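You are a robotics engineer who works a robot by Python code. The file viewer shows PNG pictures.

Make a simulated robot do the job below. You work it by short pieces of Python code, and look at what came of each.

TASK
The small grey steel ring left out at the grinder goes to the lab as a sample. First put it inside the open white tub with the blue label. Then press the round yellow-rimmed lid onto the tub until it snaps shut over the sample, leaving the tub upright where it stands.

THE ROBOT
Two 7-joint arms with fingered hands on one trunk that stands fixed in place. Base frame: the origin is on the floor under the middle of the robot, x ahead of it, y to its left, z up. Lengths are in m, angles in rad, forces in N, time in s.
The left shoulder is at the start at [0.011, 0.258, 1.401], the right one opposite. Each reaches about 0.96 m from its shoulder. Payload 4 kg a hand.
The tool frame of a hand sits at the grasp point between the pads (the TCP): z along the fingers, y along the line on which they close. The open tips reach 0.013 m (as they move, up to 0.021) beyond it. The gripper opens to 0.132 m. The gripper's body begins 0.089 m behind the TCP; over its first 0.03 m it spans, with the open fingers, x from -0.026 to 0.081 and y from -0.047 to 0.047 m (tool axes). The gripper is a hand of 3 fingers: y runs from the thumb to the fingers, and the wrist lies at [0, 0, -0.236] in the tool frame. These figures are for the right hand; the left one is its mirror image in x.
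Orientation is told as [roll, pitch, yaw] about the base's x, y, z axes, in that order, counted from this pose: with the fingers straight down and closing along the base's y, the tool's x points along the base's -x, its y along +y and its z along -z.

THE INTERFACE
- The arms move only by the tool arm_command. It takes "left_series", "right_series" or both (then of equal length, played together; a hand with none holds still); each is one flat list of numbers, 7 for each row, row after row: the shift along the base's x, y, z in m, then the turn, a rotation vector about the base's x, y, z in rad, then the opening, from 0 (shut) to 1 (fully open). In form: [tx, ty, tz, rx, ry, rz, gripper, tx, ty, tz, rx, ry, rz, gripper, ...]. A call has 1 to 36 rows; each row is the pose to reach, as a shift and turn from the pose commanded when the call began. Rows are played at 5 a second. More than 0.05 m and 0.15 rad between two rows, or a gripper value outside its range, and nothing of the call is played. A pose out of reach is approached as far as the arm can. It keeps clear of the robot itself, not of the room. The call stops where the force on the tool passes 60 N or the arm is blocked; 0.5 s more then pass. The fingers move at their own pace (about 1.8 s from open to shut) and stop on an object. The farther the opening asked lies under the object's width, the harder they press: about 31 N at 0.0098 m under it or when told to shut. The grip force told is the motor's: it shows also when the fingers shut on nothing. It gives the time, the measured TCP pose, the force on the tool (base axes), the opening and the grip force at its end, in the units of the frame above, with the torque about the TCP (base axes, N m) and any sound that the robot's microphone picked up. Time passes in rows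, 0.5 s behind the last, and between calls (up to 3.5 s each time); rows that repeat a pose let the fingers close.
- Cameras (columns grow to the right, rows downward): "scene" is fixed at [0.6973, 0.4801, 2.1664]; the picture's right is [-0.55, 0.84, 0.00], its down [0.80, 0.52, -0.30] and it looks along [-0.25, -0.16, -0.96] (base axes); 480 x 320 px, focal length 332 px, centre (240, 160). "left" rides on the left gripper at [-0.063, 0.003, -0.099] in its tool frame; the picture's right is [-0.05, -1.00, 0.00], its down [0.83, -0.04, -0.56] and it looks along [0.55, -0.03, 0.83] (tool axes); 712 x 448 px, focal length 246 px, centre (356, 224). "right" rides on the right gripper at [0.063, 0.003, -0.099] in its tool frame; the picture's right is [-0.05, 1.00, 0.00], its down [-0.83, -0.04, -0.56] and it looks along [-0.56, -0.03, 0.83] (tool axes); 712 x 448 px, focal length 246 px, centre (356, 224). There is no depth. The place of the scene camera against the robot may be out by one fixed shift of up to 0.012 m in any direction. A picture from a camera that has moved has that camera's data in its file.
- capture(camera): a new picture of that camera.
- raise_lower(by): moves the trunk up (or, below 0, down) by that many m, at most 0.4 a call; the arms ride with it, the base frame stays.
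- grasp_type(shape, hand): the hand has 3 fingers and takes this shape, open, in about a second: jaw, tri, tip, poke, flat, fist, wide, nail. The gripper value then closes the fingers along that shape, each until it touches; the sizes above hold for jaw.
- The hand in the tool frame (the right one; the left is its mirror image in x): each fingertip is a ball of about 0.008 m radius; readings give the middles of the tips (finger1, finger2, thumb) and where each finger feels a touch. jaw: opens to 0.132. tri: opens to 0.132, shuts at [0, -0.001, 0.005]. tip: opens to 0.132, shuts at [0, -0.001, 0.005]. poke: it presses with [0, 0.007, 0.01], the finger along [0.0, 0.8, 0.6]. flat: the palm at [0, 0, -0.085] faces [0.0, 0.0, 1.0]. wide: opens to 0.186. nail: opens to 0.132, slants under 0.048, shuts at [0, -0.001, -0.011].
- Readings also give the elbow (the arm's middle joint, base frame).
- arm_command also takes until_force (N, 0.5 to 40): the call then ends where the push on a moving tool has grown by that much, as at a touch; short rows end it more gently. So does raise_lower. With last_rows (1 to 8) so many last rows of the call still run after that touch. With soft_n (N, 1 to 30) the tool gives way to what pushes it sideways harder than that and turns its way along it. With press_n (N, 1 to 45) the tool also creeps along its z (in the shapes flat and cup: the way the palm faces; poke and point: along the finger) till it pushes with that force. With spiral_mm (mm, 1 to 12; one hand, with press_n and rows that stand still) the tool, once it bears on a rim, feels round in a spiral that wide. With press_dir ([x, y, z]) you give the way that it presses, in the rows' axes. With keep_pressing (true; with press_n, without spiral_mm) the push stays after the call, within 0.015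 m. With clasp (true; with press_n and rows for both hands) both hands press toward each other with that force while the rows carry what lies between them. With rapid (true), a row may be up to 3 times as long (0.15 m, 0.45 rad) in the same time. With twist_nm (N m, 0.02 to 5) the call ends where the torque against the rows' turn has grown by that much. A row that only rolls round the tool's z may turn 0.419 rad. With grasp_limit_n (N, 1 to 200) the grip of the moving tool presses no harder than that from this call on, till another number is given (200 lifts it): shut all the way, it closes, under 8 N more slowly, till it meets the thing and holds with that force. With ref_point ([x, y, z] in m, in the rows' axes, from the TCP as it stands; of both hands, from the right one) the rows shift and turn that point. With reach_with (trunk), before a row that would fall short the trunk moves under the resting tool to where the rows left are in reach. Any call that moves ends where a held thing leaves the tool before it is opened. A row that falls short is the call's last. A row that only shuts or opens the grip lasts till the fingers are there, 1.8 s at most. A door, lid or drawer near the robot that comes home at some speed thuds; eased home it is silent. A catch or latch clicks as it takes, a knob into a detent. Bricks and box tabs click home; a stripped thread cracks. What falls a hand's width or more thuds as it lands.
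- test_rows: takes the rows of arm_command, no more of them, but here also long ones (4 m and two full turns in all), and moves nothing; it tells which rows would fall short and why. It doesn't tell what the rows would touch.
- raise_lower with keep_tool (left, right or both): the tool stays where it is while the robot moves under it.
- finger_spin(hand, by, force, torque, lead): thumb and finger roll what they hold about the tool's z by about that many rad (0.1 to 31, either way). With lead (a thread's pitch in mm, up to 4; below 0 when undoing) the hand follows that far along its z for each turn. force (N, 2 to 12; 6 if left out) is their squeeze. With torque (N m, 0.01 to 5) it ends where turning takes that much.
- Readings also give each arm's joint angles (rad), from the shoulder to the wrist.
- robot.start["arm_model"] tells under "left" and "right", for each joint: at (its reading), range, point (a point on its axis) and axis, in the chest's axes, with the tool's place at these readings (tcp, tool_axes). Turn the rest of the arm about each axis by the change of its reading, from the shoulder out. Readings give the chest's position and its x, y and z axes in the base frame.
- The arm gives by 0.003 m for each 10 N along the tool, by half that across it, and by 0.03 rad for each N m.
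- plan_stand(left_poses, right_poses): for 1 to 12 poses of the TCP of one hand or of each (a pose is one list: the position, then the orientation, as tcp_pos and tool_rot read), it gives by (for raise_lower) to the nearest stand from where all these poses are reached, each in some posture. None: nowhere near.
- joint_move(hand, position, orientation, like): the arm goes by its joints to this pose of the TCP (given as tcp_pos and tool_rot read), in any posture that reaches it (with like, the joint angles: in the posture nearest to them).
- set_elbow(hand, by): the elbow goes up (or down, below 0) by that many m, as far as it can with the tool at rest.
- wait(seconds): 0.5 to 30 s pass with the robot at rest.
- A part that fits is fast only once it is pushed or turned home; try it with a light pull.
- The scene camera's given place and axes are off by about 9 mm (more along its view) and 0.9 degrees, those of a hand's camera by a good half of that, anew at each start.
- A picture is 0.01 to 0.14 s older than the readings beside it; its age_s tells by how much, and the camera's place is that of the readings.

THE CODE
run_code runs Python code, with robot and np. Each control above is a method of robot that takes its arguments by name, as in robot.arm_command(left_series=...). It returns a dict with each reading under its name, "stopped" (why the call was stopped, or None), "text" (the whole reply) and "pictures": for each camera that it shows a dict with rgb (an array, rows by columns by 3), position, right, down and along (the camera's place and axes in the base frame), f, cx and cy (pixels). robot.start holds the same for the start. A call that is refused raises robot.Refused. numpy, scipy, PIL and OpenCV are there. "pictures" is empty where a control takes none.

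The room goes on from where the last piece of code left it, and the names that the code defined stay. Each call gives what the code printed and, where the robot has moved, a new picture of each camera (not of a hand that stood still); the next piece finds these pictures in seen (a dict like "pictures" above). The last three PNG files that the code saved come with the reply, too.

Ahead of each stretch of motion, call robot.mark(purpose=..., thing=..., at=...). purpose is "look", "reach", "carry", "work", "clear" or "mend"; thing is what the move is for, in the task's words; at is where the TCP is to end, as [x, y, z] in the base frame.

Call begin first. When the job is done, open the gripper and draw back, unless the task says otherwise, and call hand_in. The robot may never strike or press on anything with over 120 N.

Request:
begin()

```text
The code runs in /workdir/runs/start0.
t: 0.0
left_tcp_pos: [0.2926, 0.394, 1.559]
left_tool_rot: [-0.001, 0.0, 0.001]
left_force: [-0.9, 0.2, 0.4]
left_wrist_torque: [0.03, 0.02, -0.02]
left_gripper_width: 0.1318
left_grip_force: 0.2
left_shape: jaw
left_fingertips: [[-0.0121, 0.074, 0.0051], [0.0123, 0.0738, 0.0047], [0.0012, -0.0753, 0.0041]]
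left_joint angles: [0.318, 2.335, 0.175, 1.651, -0.733, 1.948, -1.377]
left_elbow: [-0.0307, 0.4996, 1.6367]
right_tcp_pos: [0.4136, 0.036, 1.5597]
right_tool_rot: [0.0, 0.003, 0.0]
right_force: [0.3, -0.6, -0.4]
right_wrist_torque: [-0.02, -0.04, -0.03]
right_gripper_width: 0.1319
right_grip_force: 0.1
right_shape: jaw
right_fingertips: [[0.0123, 0.0739, 0.0044], [-0.0118, 0.0742, 0.0048], [0.0008, -0.0756, 0.0039]]
right_joint angles: [2.285, 0.15, -1.356, 1.323, 2.232, -1.99, -0.173]
right_elbow: [0.2656, -0.2791, 1.6265]
trunk travel left (down, up): [-0.425, 0.037]
chest position: [-0.0271, 0.0023, 1.4002]
chest axes: [[1.0, 0.0004, -0.0059], [-0.0004, 1.0, -0.0017], [0.0059, 0.0017, 1.0]]
at 0 s; pictures: scene, right, left
```

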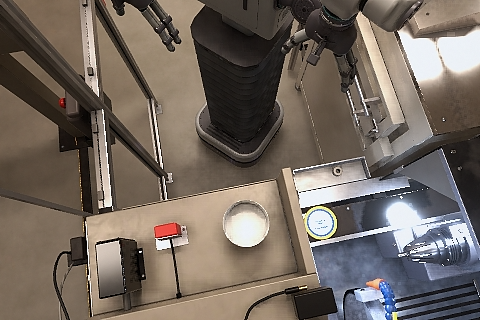

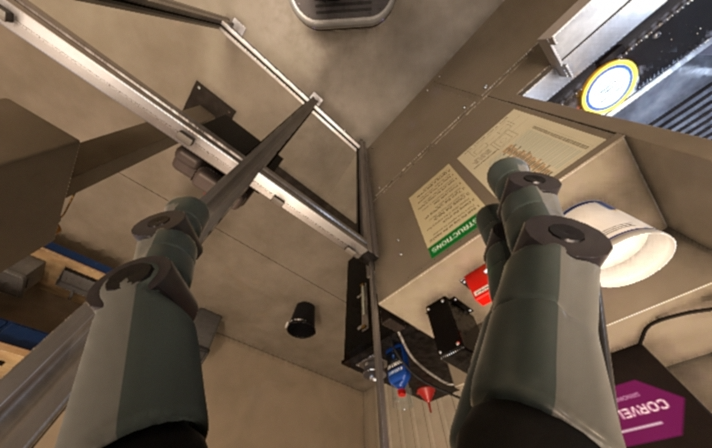

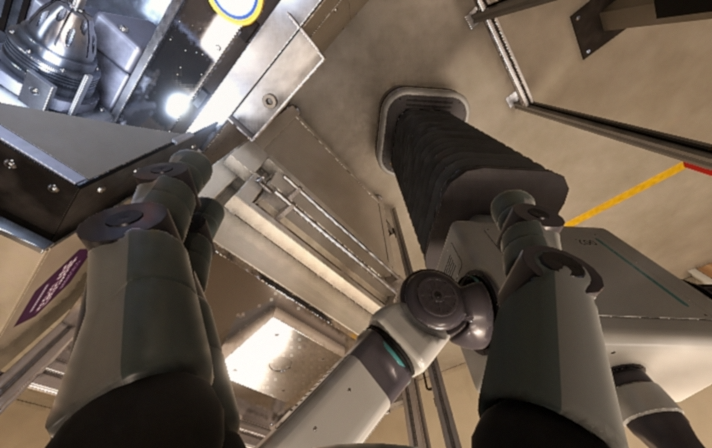

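```python
import numpy as np, cv2
from PIL import Image
S=robot.start
print(S.keys())
for k,p in S['pictures'].items():
    print(k,{a:(np.round(b,4).tolist() if a!='rgb' else b.shape) for a,b in p.items()})
print(S['arm_model'])
def crop(p,x0,y0,x1,y1,s,name):
    im=Image.fromarray(p['rgb'] if isinstance(p,dict) else p).crop((x0,y0,x1,y1)).resize(((x1-x0)*s,(y1-y0)*s),Image.BICUBIC); im.save(name)
P0=S['pictures']
crop(P0['scene'],200,130,400,290,6,'a.png')
crop(P0['scene'],0,0,480,320,3,'b.png')
crop(P0['left'],130,0,400,200,5,'c.png')
```

```text
dict_keys(['stopped', 'text', 't', 'left_tcp_pos', 'left_tool_rot', 'left_force', 'left_wrist_torque', 'left_gripper_width', 'left_grip_force', 'left_shape', 'left_fingertips', 'left_joint angles', 'left_elbow', 'right_tcp_pos', 'right_tool_rot', 'right_force', 'right_wrist_torque', 'right_gripper_width', 'right_grip_force', 'right_shape', 'right_fingertips', 'right_joint angles', 'right_elbow', 'trunk travel left (down, up)', 'chest position', 'chest axes', 'pictures', 'arm_model'])
scene {'position': [0.6973, 0.4801, 2.1664], 'right': [-0.5471, 0.8371, 0.0], 'down': [0.7997, 0.5227, -0.2956], 'along': [-0.2474, -0.1617, -0.9553], 'f': 332.2, 'cx': 240.0, 'cy': 160.0, 'age_s': 0.032, 'rgb': (320, 480, 3)}
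right {'position': [0.3519, 0.0402, 1.6581], 'right': [0.0507, 0.9987, -0.0016], 'down': [0.8314, -0.0414, 0.5541], 'along': [0.5533, -0.0295, -0.8324], 'f': 246.5, 'cx': 356.0, 'cy': 224.0, 'age_s': 0.037, 'rgb': (448, 712, 3)}
left {'position': [0.3547, 0.3977, 1.656], 'right': [0.0534, -0.9986, 0.0017], 'down': [-0.8299, -0.0434, 0.5563], 'along': [-0.5554, -0.0311, -0.831], 'f': 246.5, 'cx': 356.0, 'cy': 224.0, 'age_s': 0.022, 'rgb': (448, 712, 3)}
{'left': {'at': [0.31835, 2.3356, 0.17436, 1.65126, -0.73339, 1.94761, -1.37689], 'range': [[-1.15192, 2.96706], [-0.40143, 2.56563], [-2.56563, 2.56563], [0.03491, 2.51327], [-2.86234, 2.86234], [-2.00713, 2.00713], [-3.00197, 3.00197]], 'point': [[0.0377, 0.1822, 0.0012], [0.0377, 0.2558, 0.0013], [0.0156, 0.3292, 0.0684], [-0.008, 0.4966, 0.2384], [0.0959, 0.4977, 0.3048], [0.3139, 0.3886, 0.3993], [0.3143, 0.3887, 0.3443]], 'axis': [[0.0, -1.0, -0.0017], [0.9493, -0.0005, 0.3145], [0.2177, -0.7204, -0.6585], [0.3881, 0.6829, -0.6189], [-0.9101, 0.1784, -0.374], [0.1913, 0.9815, 0.0026], [-0.0069, -0.0013, 1.0]], 'slides': [False, False, False, False, False, False, False], 'tcp': [0.3155, 0.3889, 0.163], 'tool_axes': [[-1.0, -0.0014, -0.0069], [-0.0014, 1.0, 0.0013], [0.0069, 0.0013, -1.0]]}, 'right': {'at': [2.28411, 0.15097, -1.35577, 1.32366, 2.23175, -1.98915, -0.17314], 'range': [[-1.15192, 2.96706], [-0.40143, 2.56563], [-2.56563, 2.56563], [0.03491, 2.51327], [-2.86234, 2.86234], [-2.00713, 2.00713], [-3.00197, 3.00197]], 'point': [[0.0377, -0.1871, 0.0006], [0.0377, -0.2606, 0.0004], [0.1138, -0.276, 0.0664], [0.2904, -0.2816, 0.2286], [0.3318, -0.1865, 0.2952], [0.4351, 0.0299, 0.3994], [0.4355, 0.03, 0.3444]], 'axis': [[0.0, -1.0, -0.0017], [0.6556, 0.0013, -0.7551], [0.7466, -0.1515, 0.6478], [-0.6647, -0.2122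, 0.7164], [0.1545, 0.8991, 0.4096], [0.9851, -0.1721, 0.006], [0.0066, 0.0026, -1.0]], 'slides': [False, False, False, False, False, False, False], 'tcp': [0.4367, 0.0305, 0.163], 'tool_axes': [[-1.0, -0.0002, -0.0066], [-0.0002, 1.0, 0.0026], [0.0066, 0.0026, -1.0]]}}
at 0 s; pictures: a.png, b.png, c.png
```

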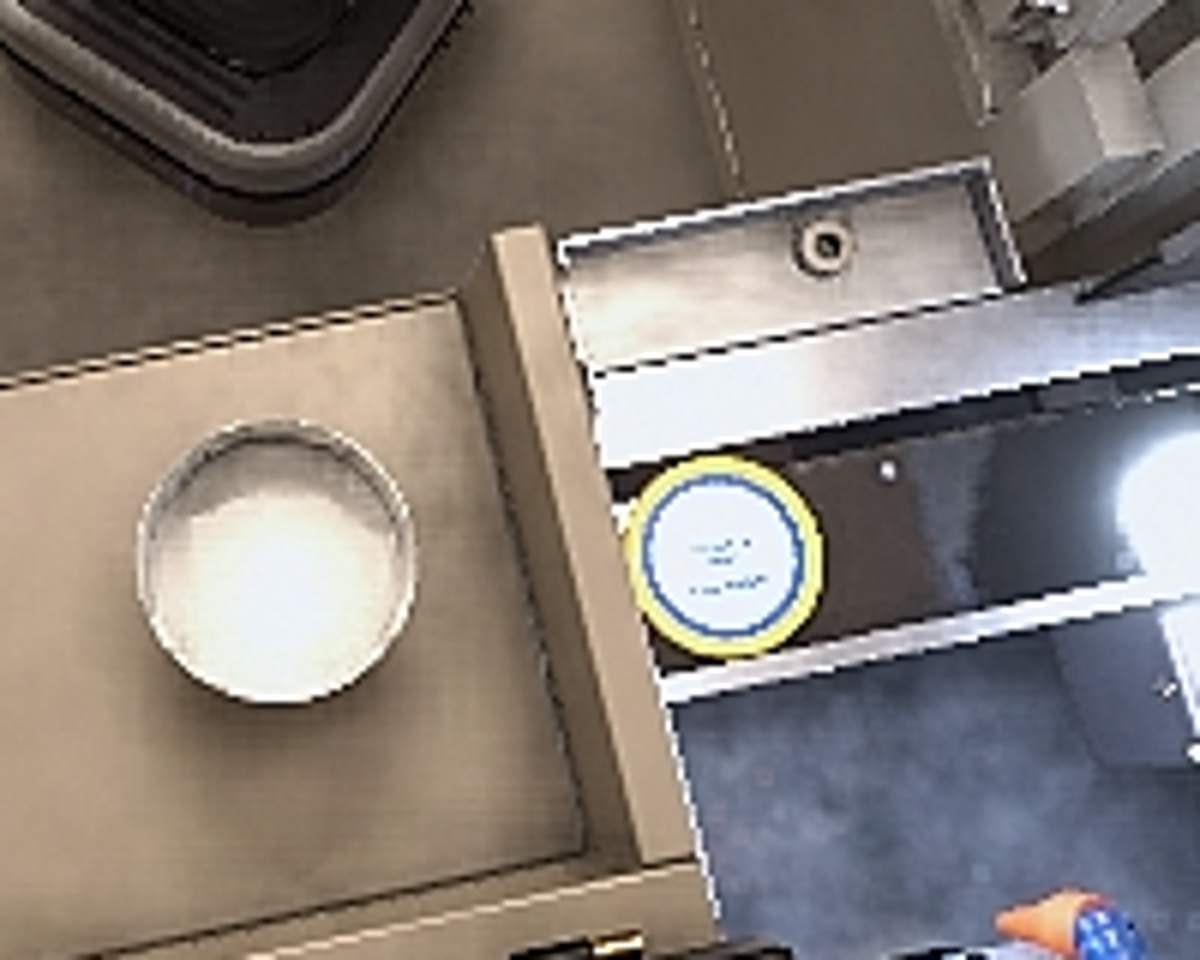

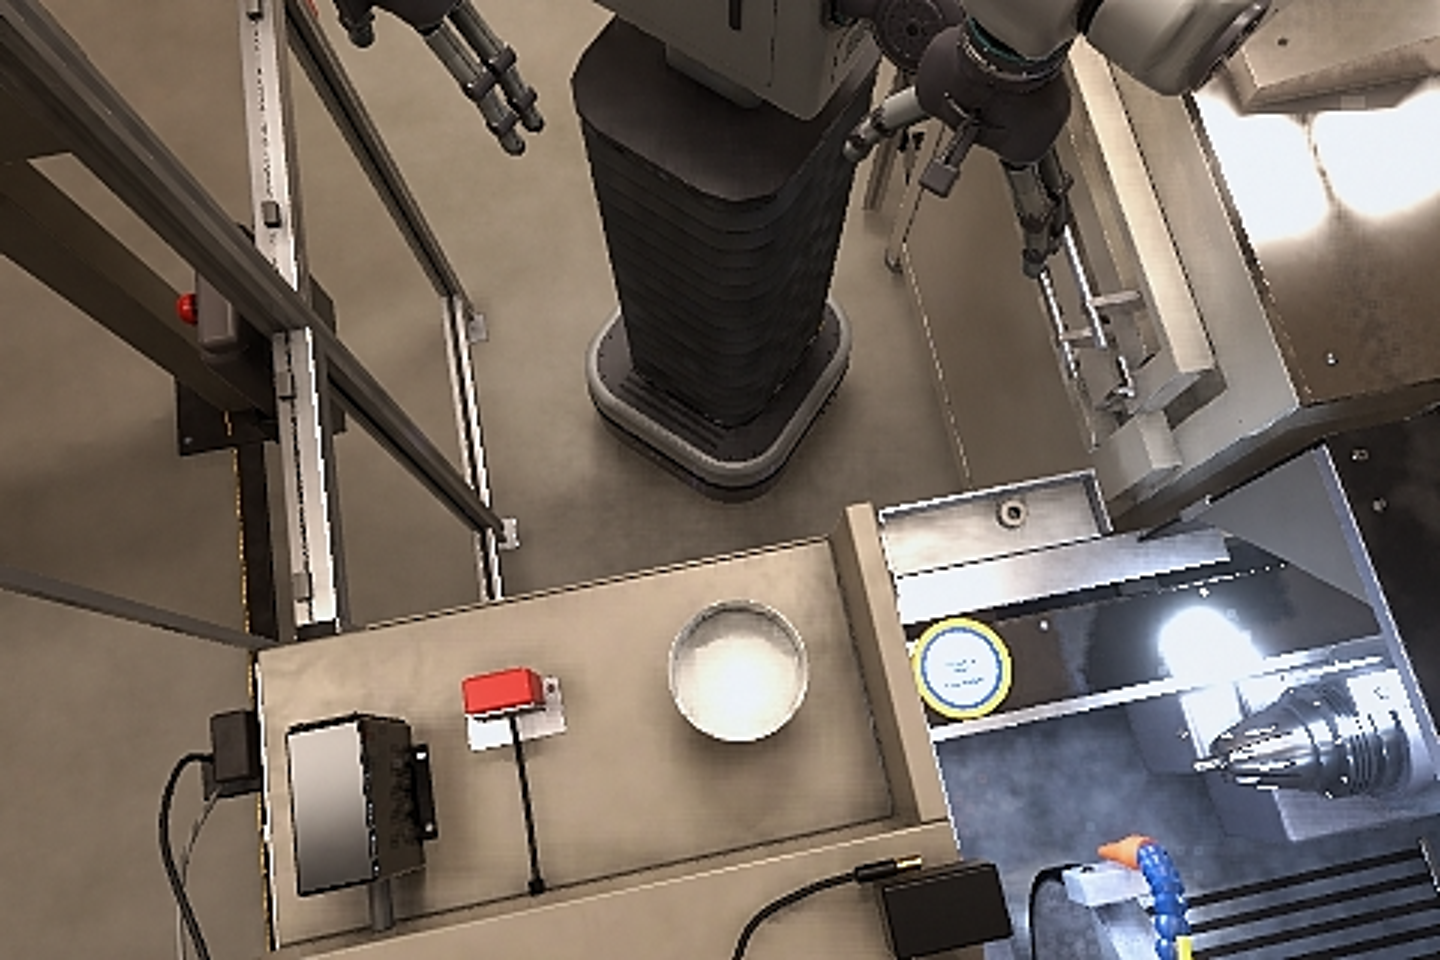

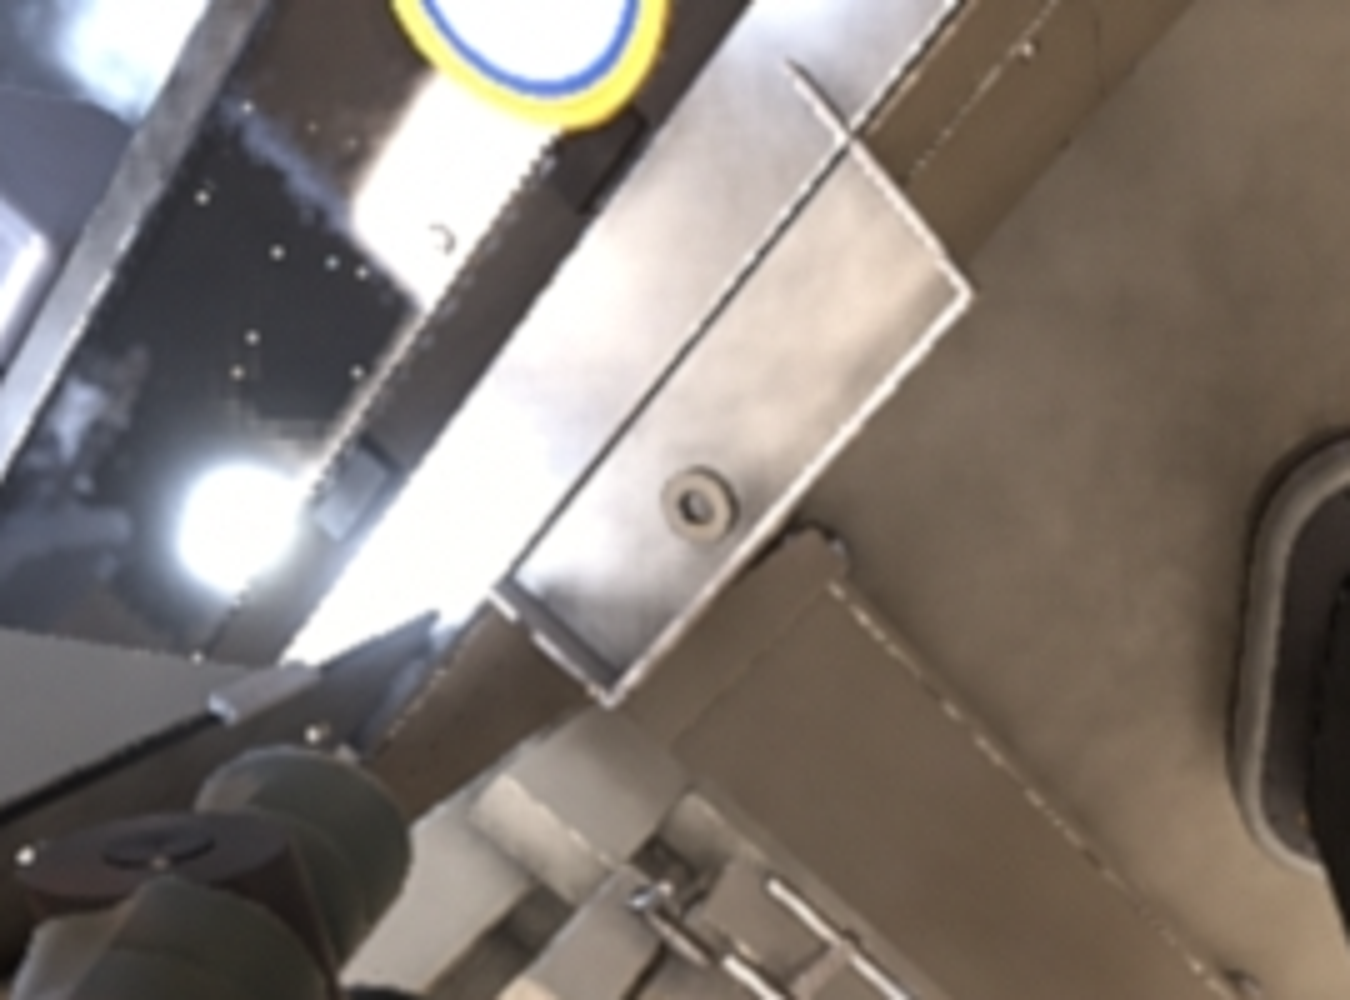

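```python
def ray(p,u,v):
    d=np.array(p['along'])+np.array(p['right'])*(u-p['cx'])/p['f']+np.array(p['down'])*(v-p['cy'])/p['f']
    return np.array(p['position'],float),d/np.linalg.norm(d)
def tri(*obs):
    A=np.zeros((3,3));b=np.zeros(3);R=[ray(*o) for o in obs]
    for o,d in R:
        M=np.eye(3)-np.outer(d,d);A+=M;b+=M@o
    x=np.linalg.solve(A,b)
    return x,[round(float(np.linalg.norm(np.cross(x-o,d))),4) for o,d in R]
def onz(p,u,v,z):
    o,d=ray(p,u,v);return o+d*(z-o[2])/d[2]
def proj(p,X):
    X=np.array(X,float)-np.array(p['position']);z=X@np.array(p['along'])
    return np.stack([p['cx']+p['f']*(X@np.array(p['right']))/z,p['cy']+p['f']*(X@np.array(p['down']))/z],-1)
np.set_printoptions(precision=4,suppress=True)
sc,L,R=P0['scene'],P0['left'],P0['right']
print('ring',tri((sc,200+826/6,130+245/6),(L,130+697/5,505/5)))
print('tray corner A',tri((sc,200+988/6,130+160/6),(L,130+610/5,703/5)))
print('tray corner B',tri((sc,200+562/6,130+247/6),(L,130+970/5,293/5)))
print('lid',tri((sc,200+724/6,130+557/6),(R,610,87)))
crop(R,480,0,712,200,6,'a.png')
crop(R,420,120,712,380,5,'b.png')
crop(L,0,0,712,448,2,'c.png')
```

```text
ring (array([0.2621, 0.5907, 1.0521]), [0.0085, 0.0085])
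tray corner A (array([0.17  , 0.6447, 1.0549]), [0.0115, 0.0115])
tray corner B (array([0.3501, 0.4647, 1.0748]), [0.0057, 0.0057])
lid (array([0.4334, 0.6424, 0.9879]), [0.0032, 0.0032])
at 0 s; pictures: a.png, b.png, c.png
```

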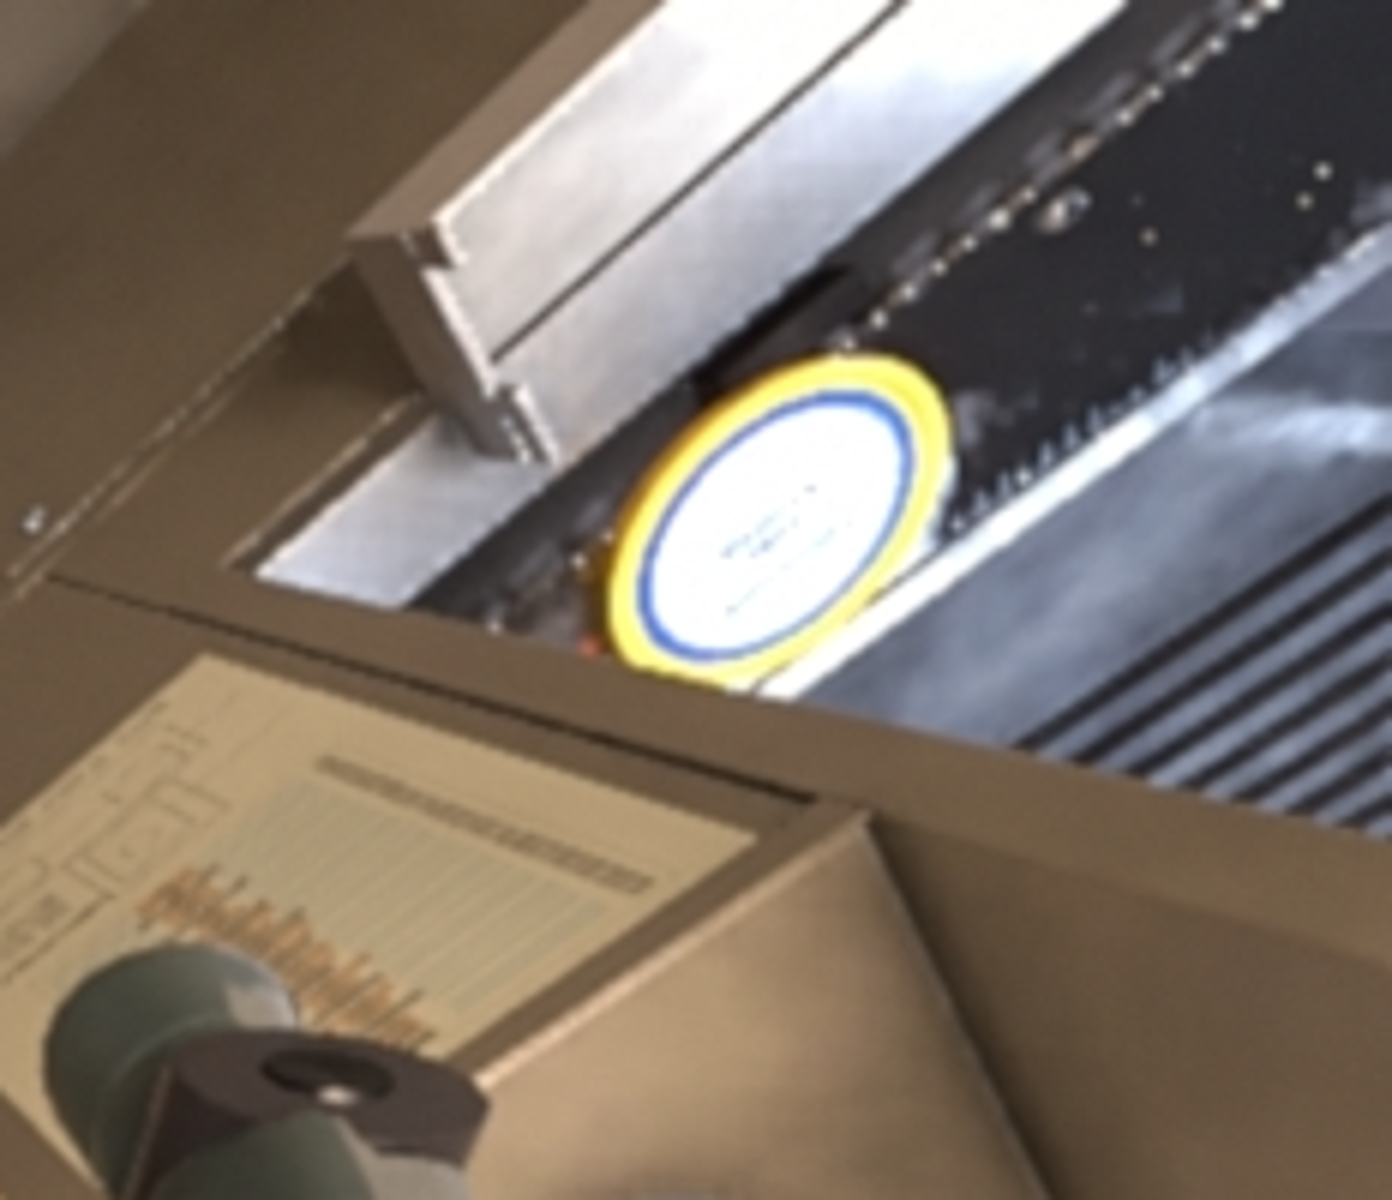

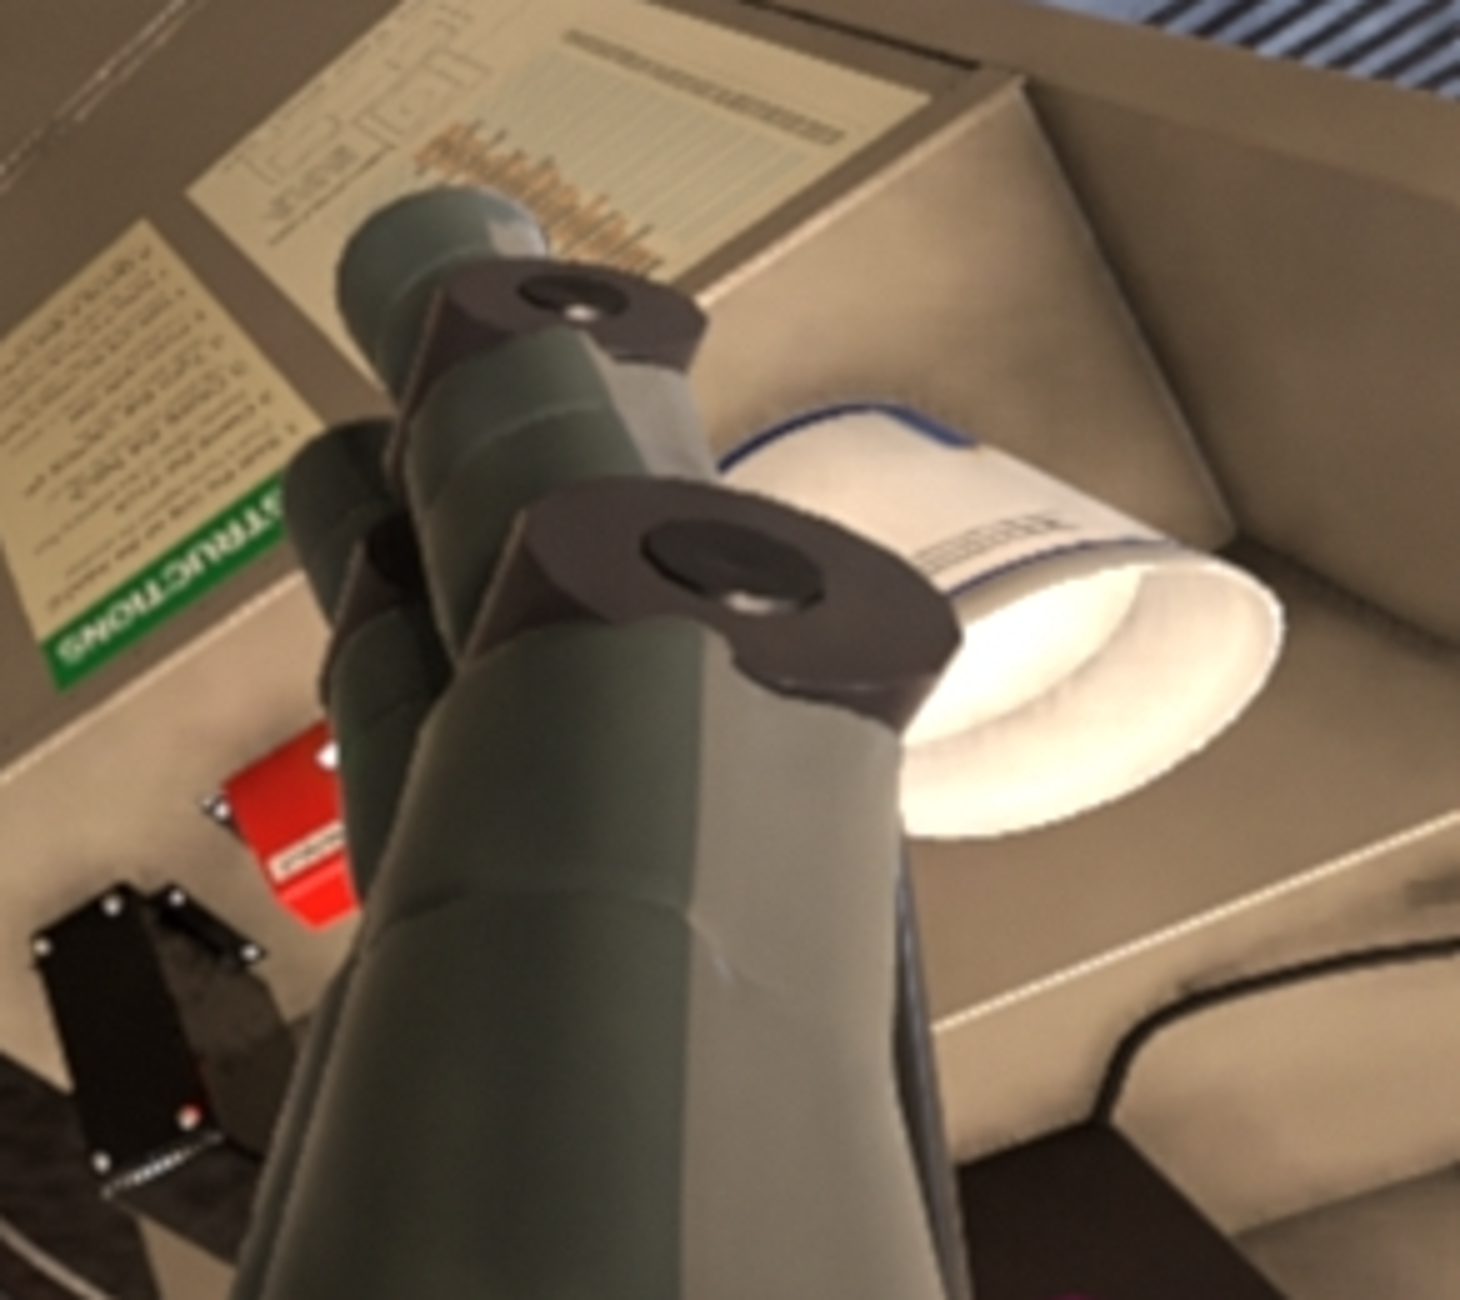

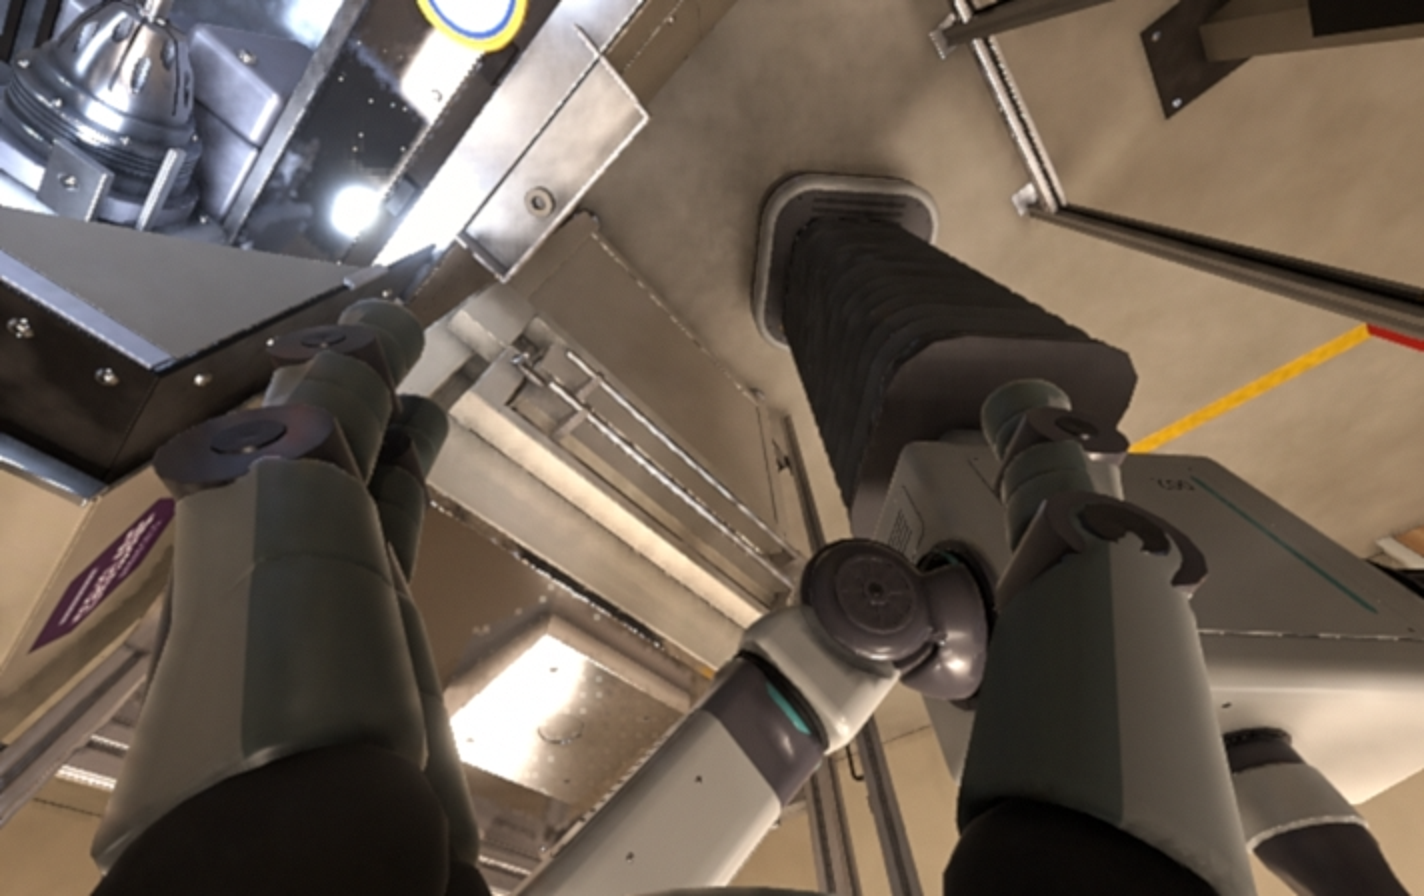

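```python
def gcrop(p,x0,y0,x1,y1,s,name,step=10,gamma=1.0,marks=None):
    rgb=p['rgb'] if isinstance(p,dict) else p
    if gamma!=1: rgb=(255*(rgb/255.)**gamma).astype(np.uint8)
    im=np.array(Image.fromarray(rgb).crop((x0,y0,x1,y1)).resize(((x1-x0)*s,(y1-y0)*s),Image.BICUBIC))
    for x in range((x0//step+1)*step,x1,step):
        cv2.line(im,((x-x0)*s,0),((x-x0)*s,8),(0,255,0),1); cv2.putText(im,str(x),((x-x0)*s-12,22),0,0.4,(0,255,0),1)
    for y in range((y0//step+1)*step,y1,step):
        cv2.line(im,(0,(y-y0)*s),(8,(y-y0)*s),(0,255,0),1); cv2.putText(im,str(y),(10,(y-y0)*s+4),0,0.4,(0,255,0),1)
    if marks is not None:
        for m in np.array(marks).reshape(-1,2):
            cv2.circle(im,(int(round((m[0]-x0)*s)),int(round((m[1]-y0)*s))),2,(255,0,255),-1)
    Image.fromarray(im).save(name)
gcrop(sc,270,60,480,320,5,'a.png',20,0.7)
gcrop(R,490,0,712,448,3,'b.png',20,0.8)
gcrop(L,0,0,340,340,4,'c.png',20,0.8)
```

```text
at 0 s; pictures: a.png, b.png, c.png
```

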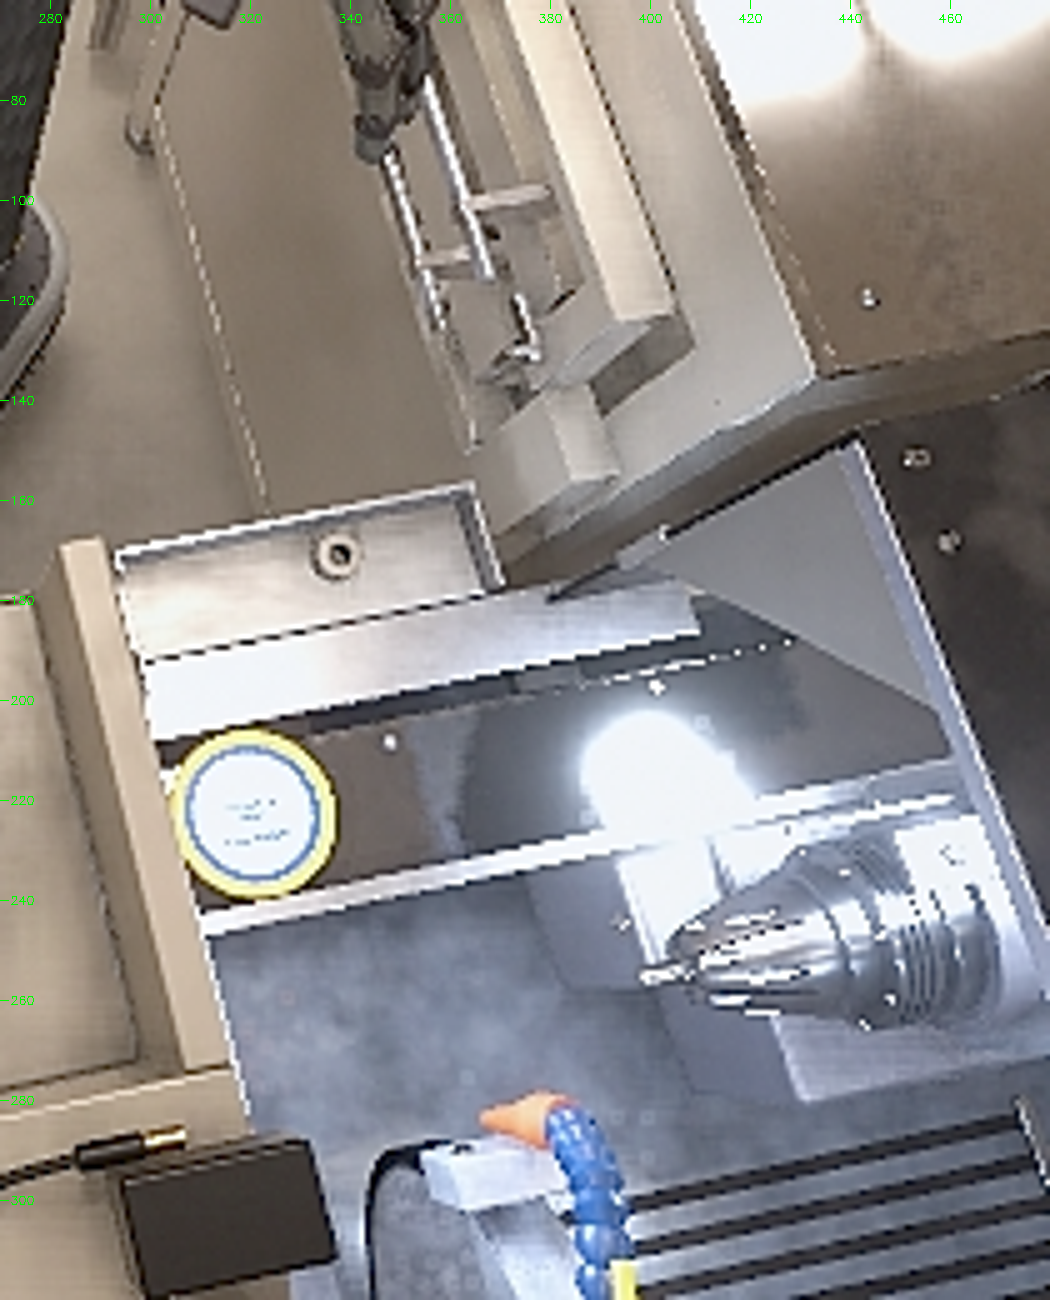

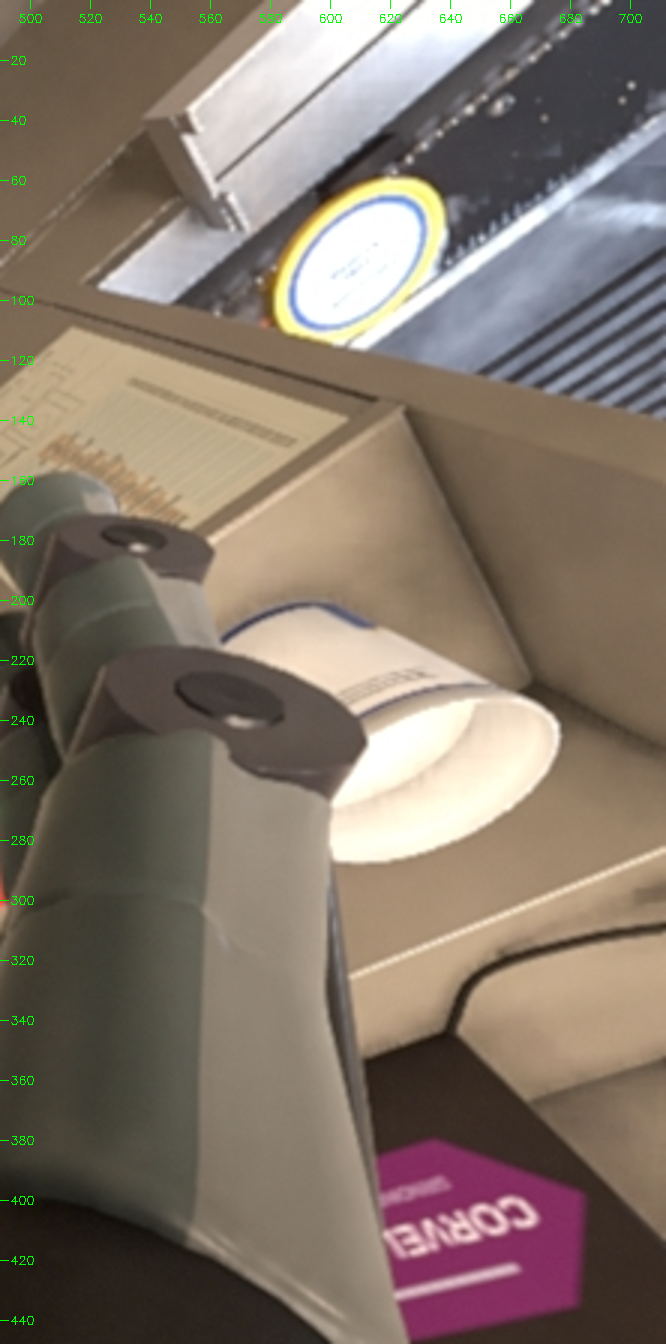

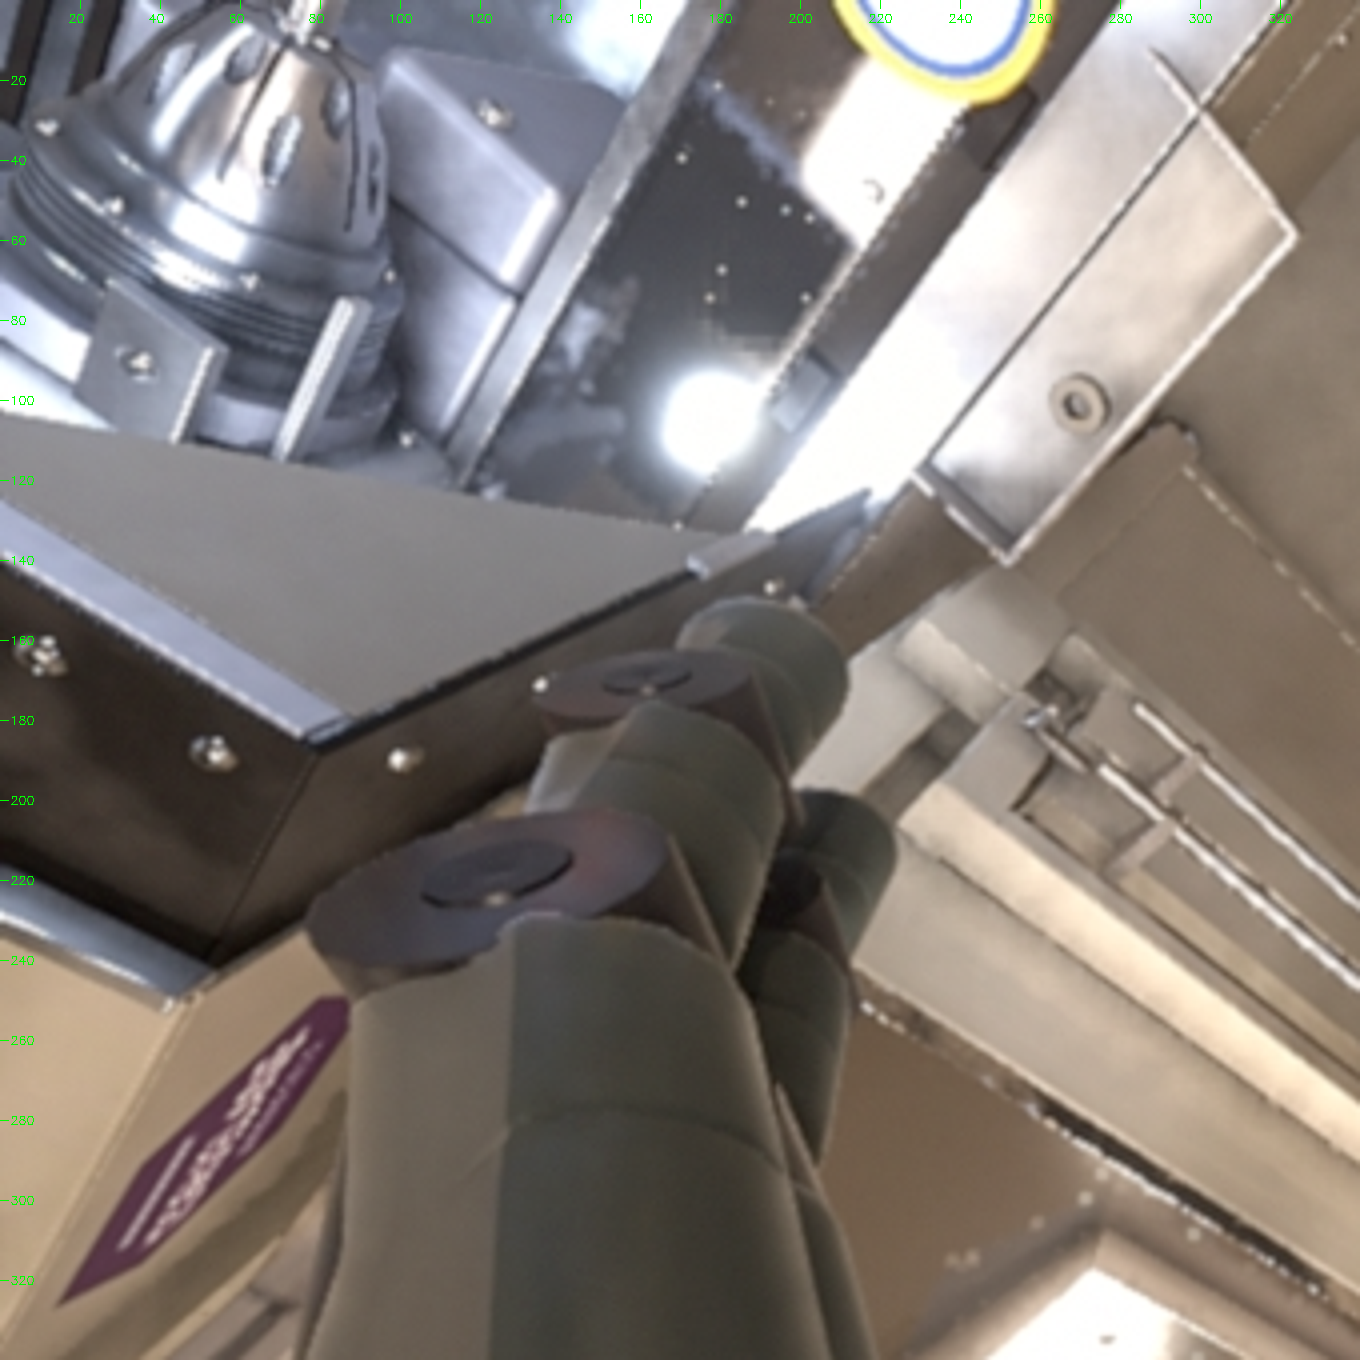

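```python
from scipy.spatial.transform import Rotation as Rot
from scipy.optimize import least_squares
def adj(p,c):
    # c: rotation (cam axes) 3, shift (cam axes) 3
    M=np.array([p['right'],p['down'],p['along']]).T
    M2=M@Rot.from_rotvec(c[:3]).as_matrix()
    q=dict(p);q['right'],q['down'],q['along']=M2.T;q['position']=np.array(p['position'])+M@c[3:];return q
PIC={'s0':('scene',sc),'l0':('left',L),'r0':('right',R)}
OBS={'ring':{'s0':(337.7,170.8),'l0':(269.4,101)},
'trayA':{'s0':(364.7,156.7),'l0':(252,140.6)},
'trayB':{'s0':(293.7,171.2),'l0':(324,58.6),'r0':(553,37)},
'guardC':{'s0':(441.5,148),'l0':(78,186)},
'chip':{'s0':(348,208.4),'l0':(218.5,47.5),'r0':(657,35)},
'gtip':{'s0':(379.6,179.6),'l0':(217.5,122)},
'shelfFL':{'s0':(276.5,179),'r0':(624.5,136)},
'shelfBL':{'s0':(297.5,271.5),'r0':(667,228)},
'lid':{'s0':(320.7,222.8),'r0':(609.5,87.3)},
'b1':{'s0':(453,151.4),'l0':(53,188)},
'b2':{'s0':(459.6,168.4),'l0':(10,163)},
'foot':{'s0':(170,177.5),'r0':(315,98)},
'foot2':{'s0':(159,109),'r0':(238,26),'l0':(513,100)},
}
CI={'scene':0,'left':1,'right':2}
def BA(OBS,sig=1.0,verbose=True):
    names=list(OBS)
    X0=np.array([tri(*[(PIC[k][1],*uv) for k,uv in OBS[n].items()])[0] for n in names])
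    pri=np.array([[.009]*3+[.007,.007,.011],[.005]*3+[.003,.003,.005],[.005]*3+[.003,.003,.005]])
    def f(x):
        C=x[:18].reshape(3,6);X=x[18:].reshape(-1,3);r=[(C/pri).ravel()]
        Q={k:adj(p,C[CI[c]]) for k,(c,p) in PIC.items()}
        for n,Xi in zip(names,X):
            for k,uv in OBS[n].items(): r.append((proj(Q[k],Xi)-uv)/sig)
        return np.concatenate(r)
    s=least_squares(f,np.r_[np.zeros(18),X0.ravel()],loss='soft_l1')
    C=s.x[:18].reshape(3,6);X=dict(zip(names,s.x[18:].reshape(-1,3)))
    Q={k:adj(p,C[CI[c]]) for k,(c,p) in PIC.items()}
    if verbose:
        print(C)
        for n in names: print(n,X[n],'M',toM(X[n]),{k:np.round(proj(Q[k],X[n])-uv,1).tolist() for k,uv in OBS[n].items()})
    return C,X,Q
th=np.radians(45)
def toM(X):
    X=np.array(X);return np.stack([X[...,0]*np.cos(th)+X[...,1]*np.sin(th),-X[...,0]*np.sin(th)+X[...,1]*np.cos(th),X[...,2]],-1)
def fromM(X):
    X=np.array(X,float);return np.stack([X[...,0]*np.cos(th)-X[...,1]*np.sin(th),X[...,0]*np.sin(th)+X[...,1]*np.cos(th),X[...,2]],-1)
C,X,Q=BA(OBS)
```

```text
[[-0.0118 -0.0051 -0.0037 -0.0065  0.0007 -0.0034]
 [-0.0107  0.003   0.0008  0.      0.0023  0.0038]
 [-0.0032 -0.0005  0.0042  0.0009  0.0011  0.0036]]
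ring [0.2463 0.6021 0.9805] M [0.5999 0.2516 0.9805] {'s0': [0.2, -0.0], 'l0': [0.1, -0.1]}
trayA [0.151  0.6569 0.9958] M [0.5713 0.3577 0.9958] {'s0': [-0.1, 0.1], 'l0': [-0.1, 0.1]}
trayB [0.3399 0.4659 0.9923] M [0.5698 0.0891 0.9923] {'s0': [-0.1, -0.4], 'l0': [-0.3, 0.4], 'r0': [-0.1, 0.4]}
guardC [0.188  0.7562 1.3542] M [0.6677 0.4018 1.3542] {'s0': [0.2, -0.3], 'l0': [0.0, -0.2]}
chip [0.348  0.7    0.9791] M [0.741  0.2489 0.9791] {'s0': [0.2, 0.0], 'l0': [0.1, 0.1], 'r0': [0.0, 0.2]}
gtip [0.1871 0.7481 0.9698] M [0.6612 0.3967 0.9698] {'s0': [0.0, -0.0], 'l0': [0.0, -0.0]}
shelfFL [0.4734 0.4403 1.273 ] M [ 0.6461 -0.0234  1.273 ] {'s0': [-0.3, 0.2], 'r0': [0.1, -0.1]}
shelfBL [0.6509 0.612  1.274 ] M [ 0.893  -0.0275  1.274 ] {'s0': [-0.5, 0.2], 'r0': [0.2, -0.2]}
lid [0.4451 0.6436 0.9838] M [0.7698 0.1404 0.9838] {'s0': [0.6, -0.4], 'r0': [-0.2, 0.3]}
b1 [0.1869 0.7817 1.3616] M [0.6849 0.4206 1.3616] {'s0': [-0.1, 0.2], 'l0': [-0.0, 0.1]}
b2 [0.2186 0.8139 1.3605] M [0.7301 0.4209 1.3605] {'s0': [-0.1, 0.1], 'l0': [-0.0, 0.0]}
foot [ 0.5344 -0.2118  0.0084] M [ 0.2281 -0.5277  0.0084] {'s0': [-0.7, 0.0], 'r0': [0.4, -0.4]}
foot2 [ 0.1805 -0.561   0.0257] M [-0.269  -0.5243  0.0257] {'s0': [0.3, 0.7], 'r0': [-0.1, -0.1], 'l0': [0.4, 0.2]}
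at 0 s; pictures: none, as the robot has not moved
```

```python
def onM(p,u,v,ax,val):
    o,d=ray(p,u,v);o=toM(o);d=toM(d);return o+d*(val-o[ax])/d[ax]
s0,l0,r0=Q['s0'],Q['l0'],Q['r0']
print('wall top',onM(s0,282,168.7,0,.646),onM(s0,290.3,167.5,0,.646))
zt=onM(s0,282,168.7,0,.646)[2]
for uv in [(307.5,273.5),(316,273),(320,285),(270,283),(294.5,296),(331,287.5),(337,312)]: print(uv,onM(s0,*uv,2,zt))
print('back wall top',onM(r0,650,309,0,.893),onM(r0,710,284,0,.893), onM(s0,270,283,0,.893))
print('box',tri((s0,299,319),(r0,641,345)))
for uv in [(299,192.5),(370,179),(302,208),(409,186),(331,210),(420,190),(311,242.5),(312,247),(460,211)]: print('sill',uv,onM(s0,*uv,2,.975))
def circ(c,r,n=90,nz=None):
    a=np.linspace(0,2*np.pi,n,endpoint=False);return np.array(c)+r*np.stack([np.cos(a),np.sin(a),0*a],-1)
def fitcirc(obs,x0,fixz=None):
    def f(x):
        r=[]
        z=x[2] if fixz is None else fixz
        for p,pts in obs:
            for uv in pts:
                o,d=ray(p,*uv);t=(z-o[2])/d[2];P=o+d*t
                e=P[:2]-x[:2];rr=np.linalg.norm(e)
                P2=np.r_[x[:2]+e/rr*x[3],z];T=np.r_[-e[1],e[0],0]/rr
                a=proj(p,P2);b=proj(p,P2+T*1e-3);tt=(b-a)/np.linalg.norm(b-a)
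                r.append((uv[0]-a[0])*tt[1]-(uv[1]-a[1])*tt[0])
        if fixz is not None:r.append(x[2]-fixz)
        return r
    s=least_squares(f,x0,x_scale=1e-3,loss='soft_l1');return s.x,np.sqrt(np.mean(s.fun**2))
tubS=[(200+x/6,130+y/6) for x,y in [(277,420),(138,562),(416,562),(277,704),(178,462),(376,463),(178,662),(376,662)]]
tubR=[(420+x/5,120+y/5) for x,y in [(1283,620),(1240,566),(1170,548),(1260,690),(1200,745),(1100,800),(1000,830),(920,836),(1060,555)]]
tub,e=fitcirc([(s0,tubS),(r0,tubR)],[.55,.38,1.35,.056]);print('tub',tub,toM(tub[:3]),e)
lidS=[(200+x/6,130+y/6) for x,y in [(724,455),(824,557),(724,659),(625,557),(795,486),(795,629),(653,486)]]
lidR=[(480+x/6,y/6) for x,y in [(860,353),(930,378),(953,440),(610,610),(635,665),(690,686),(760,380),(680,445),(625,540)]]
lidL=[(130+x/5,y/5) for x,y in [(393,2),(430,65),(500,112),(570,128),(630,105),(660,55),(670,5)]]
lid,e=fitcirc([(s0,lidS),(r0,lidR),(l0,lidL)],[.44,.64,.98,.058]);print('lid',lid,toM(lid[:3]),e)
ringL=[(130+x/5,y/5) for x,y in [(661,500),(697,469),(732,505),(700,541)]]
print('ring',fitcirc([(l0,ringL)],[.246,.6,.98,.017],.98))
```

```text
wall top [ 0.646  -0.0201  1.3819] [0.646  0.0016 1.3771]
(307.5, 273.5) [ 0.8942 -0.0213  1.3819]
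(316, 273) [ 0.897  -0.0024  1.3819]
(320, 285) [ 0.9232 -0.0003  1.3819]
(270, 283) [ 0.8969 -0.1083  1.3819]
(294.5, 296) [ 0.9339 -0.0614  1.3819]
(331, 287.5) [0.9331 0.0221 1.3819]
(337, 312) [0.9838 0.0211 1.3819]
back wall top [ 0.893  -0.1508  1.386 ] [ 0.893  -0.0688  1.3854] [ 0.893  -0.1114  1.4299]
box (array([0.7822, 0.5951, 1.4072]), [0.0654, 0.0654])
sill (299, 192.5) [0.6492 0.0919 0.975 ]
sill (370, 179) [0.6528 0.3604 0.975 ]
sill (302, 208) [0.7061 0.0883 0.975 ]
sill (409, 186) [0.7066 0.4918 0.975 ]
sill (331, 210) [0.7339 0.1884 0.975 ]
sill (420, 190) [0.7288 0.5259 0.975 ]
sill (311, 242.5) [0.8291 0.0887 0.975 ]
sill (312, 247) [0.8445 0.0882 0.975 ]
sill (460, 211) [0.8299 0.6391 0.975 ]
tub [0.6298 0.4408 1.379  0.0556] [ 0.7571 -0.1336  1.379 ] 1.2193267302141764
lid [0.446  0.642  0.9859 0.0585] [0.7693 0.1386 0.9859] 0.4495485667077289
ring (array([0.2459, 0.6027, 0.98  , 0.0168]), np.float64(0.20226630542324425))
at 0 s; pictures: none, as the robot has not moved
```

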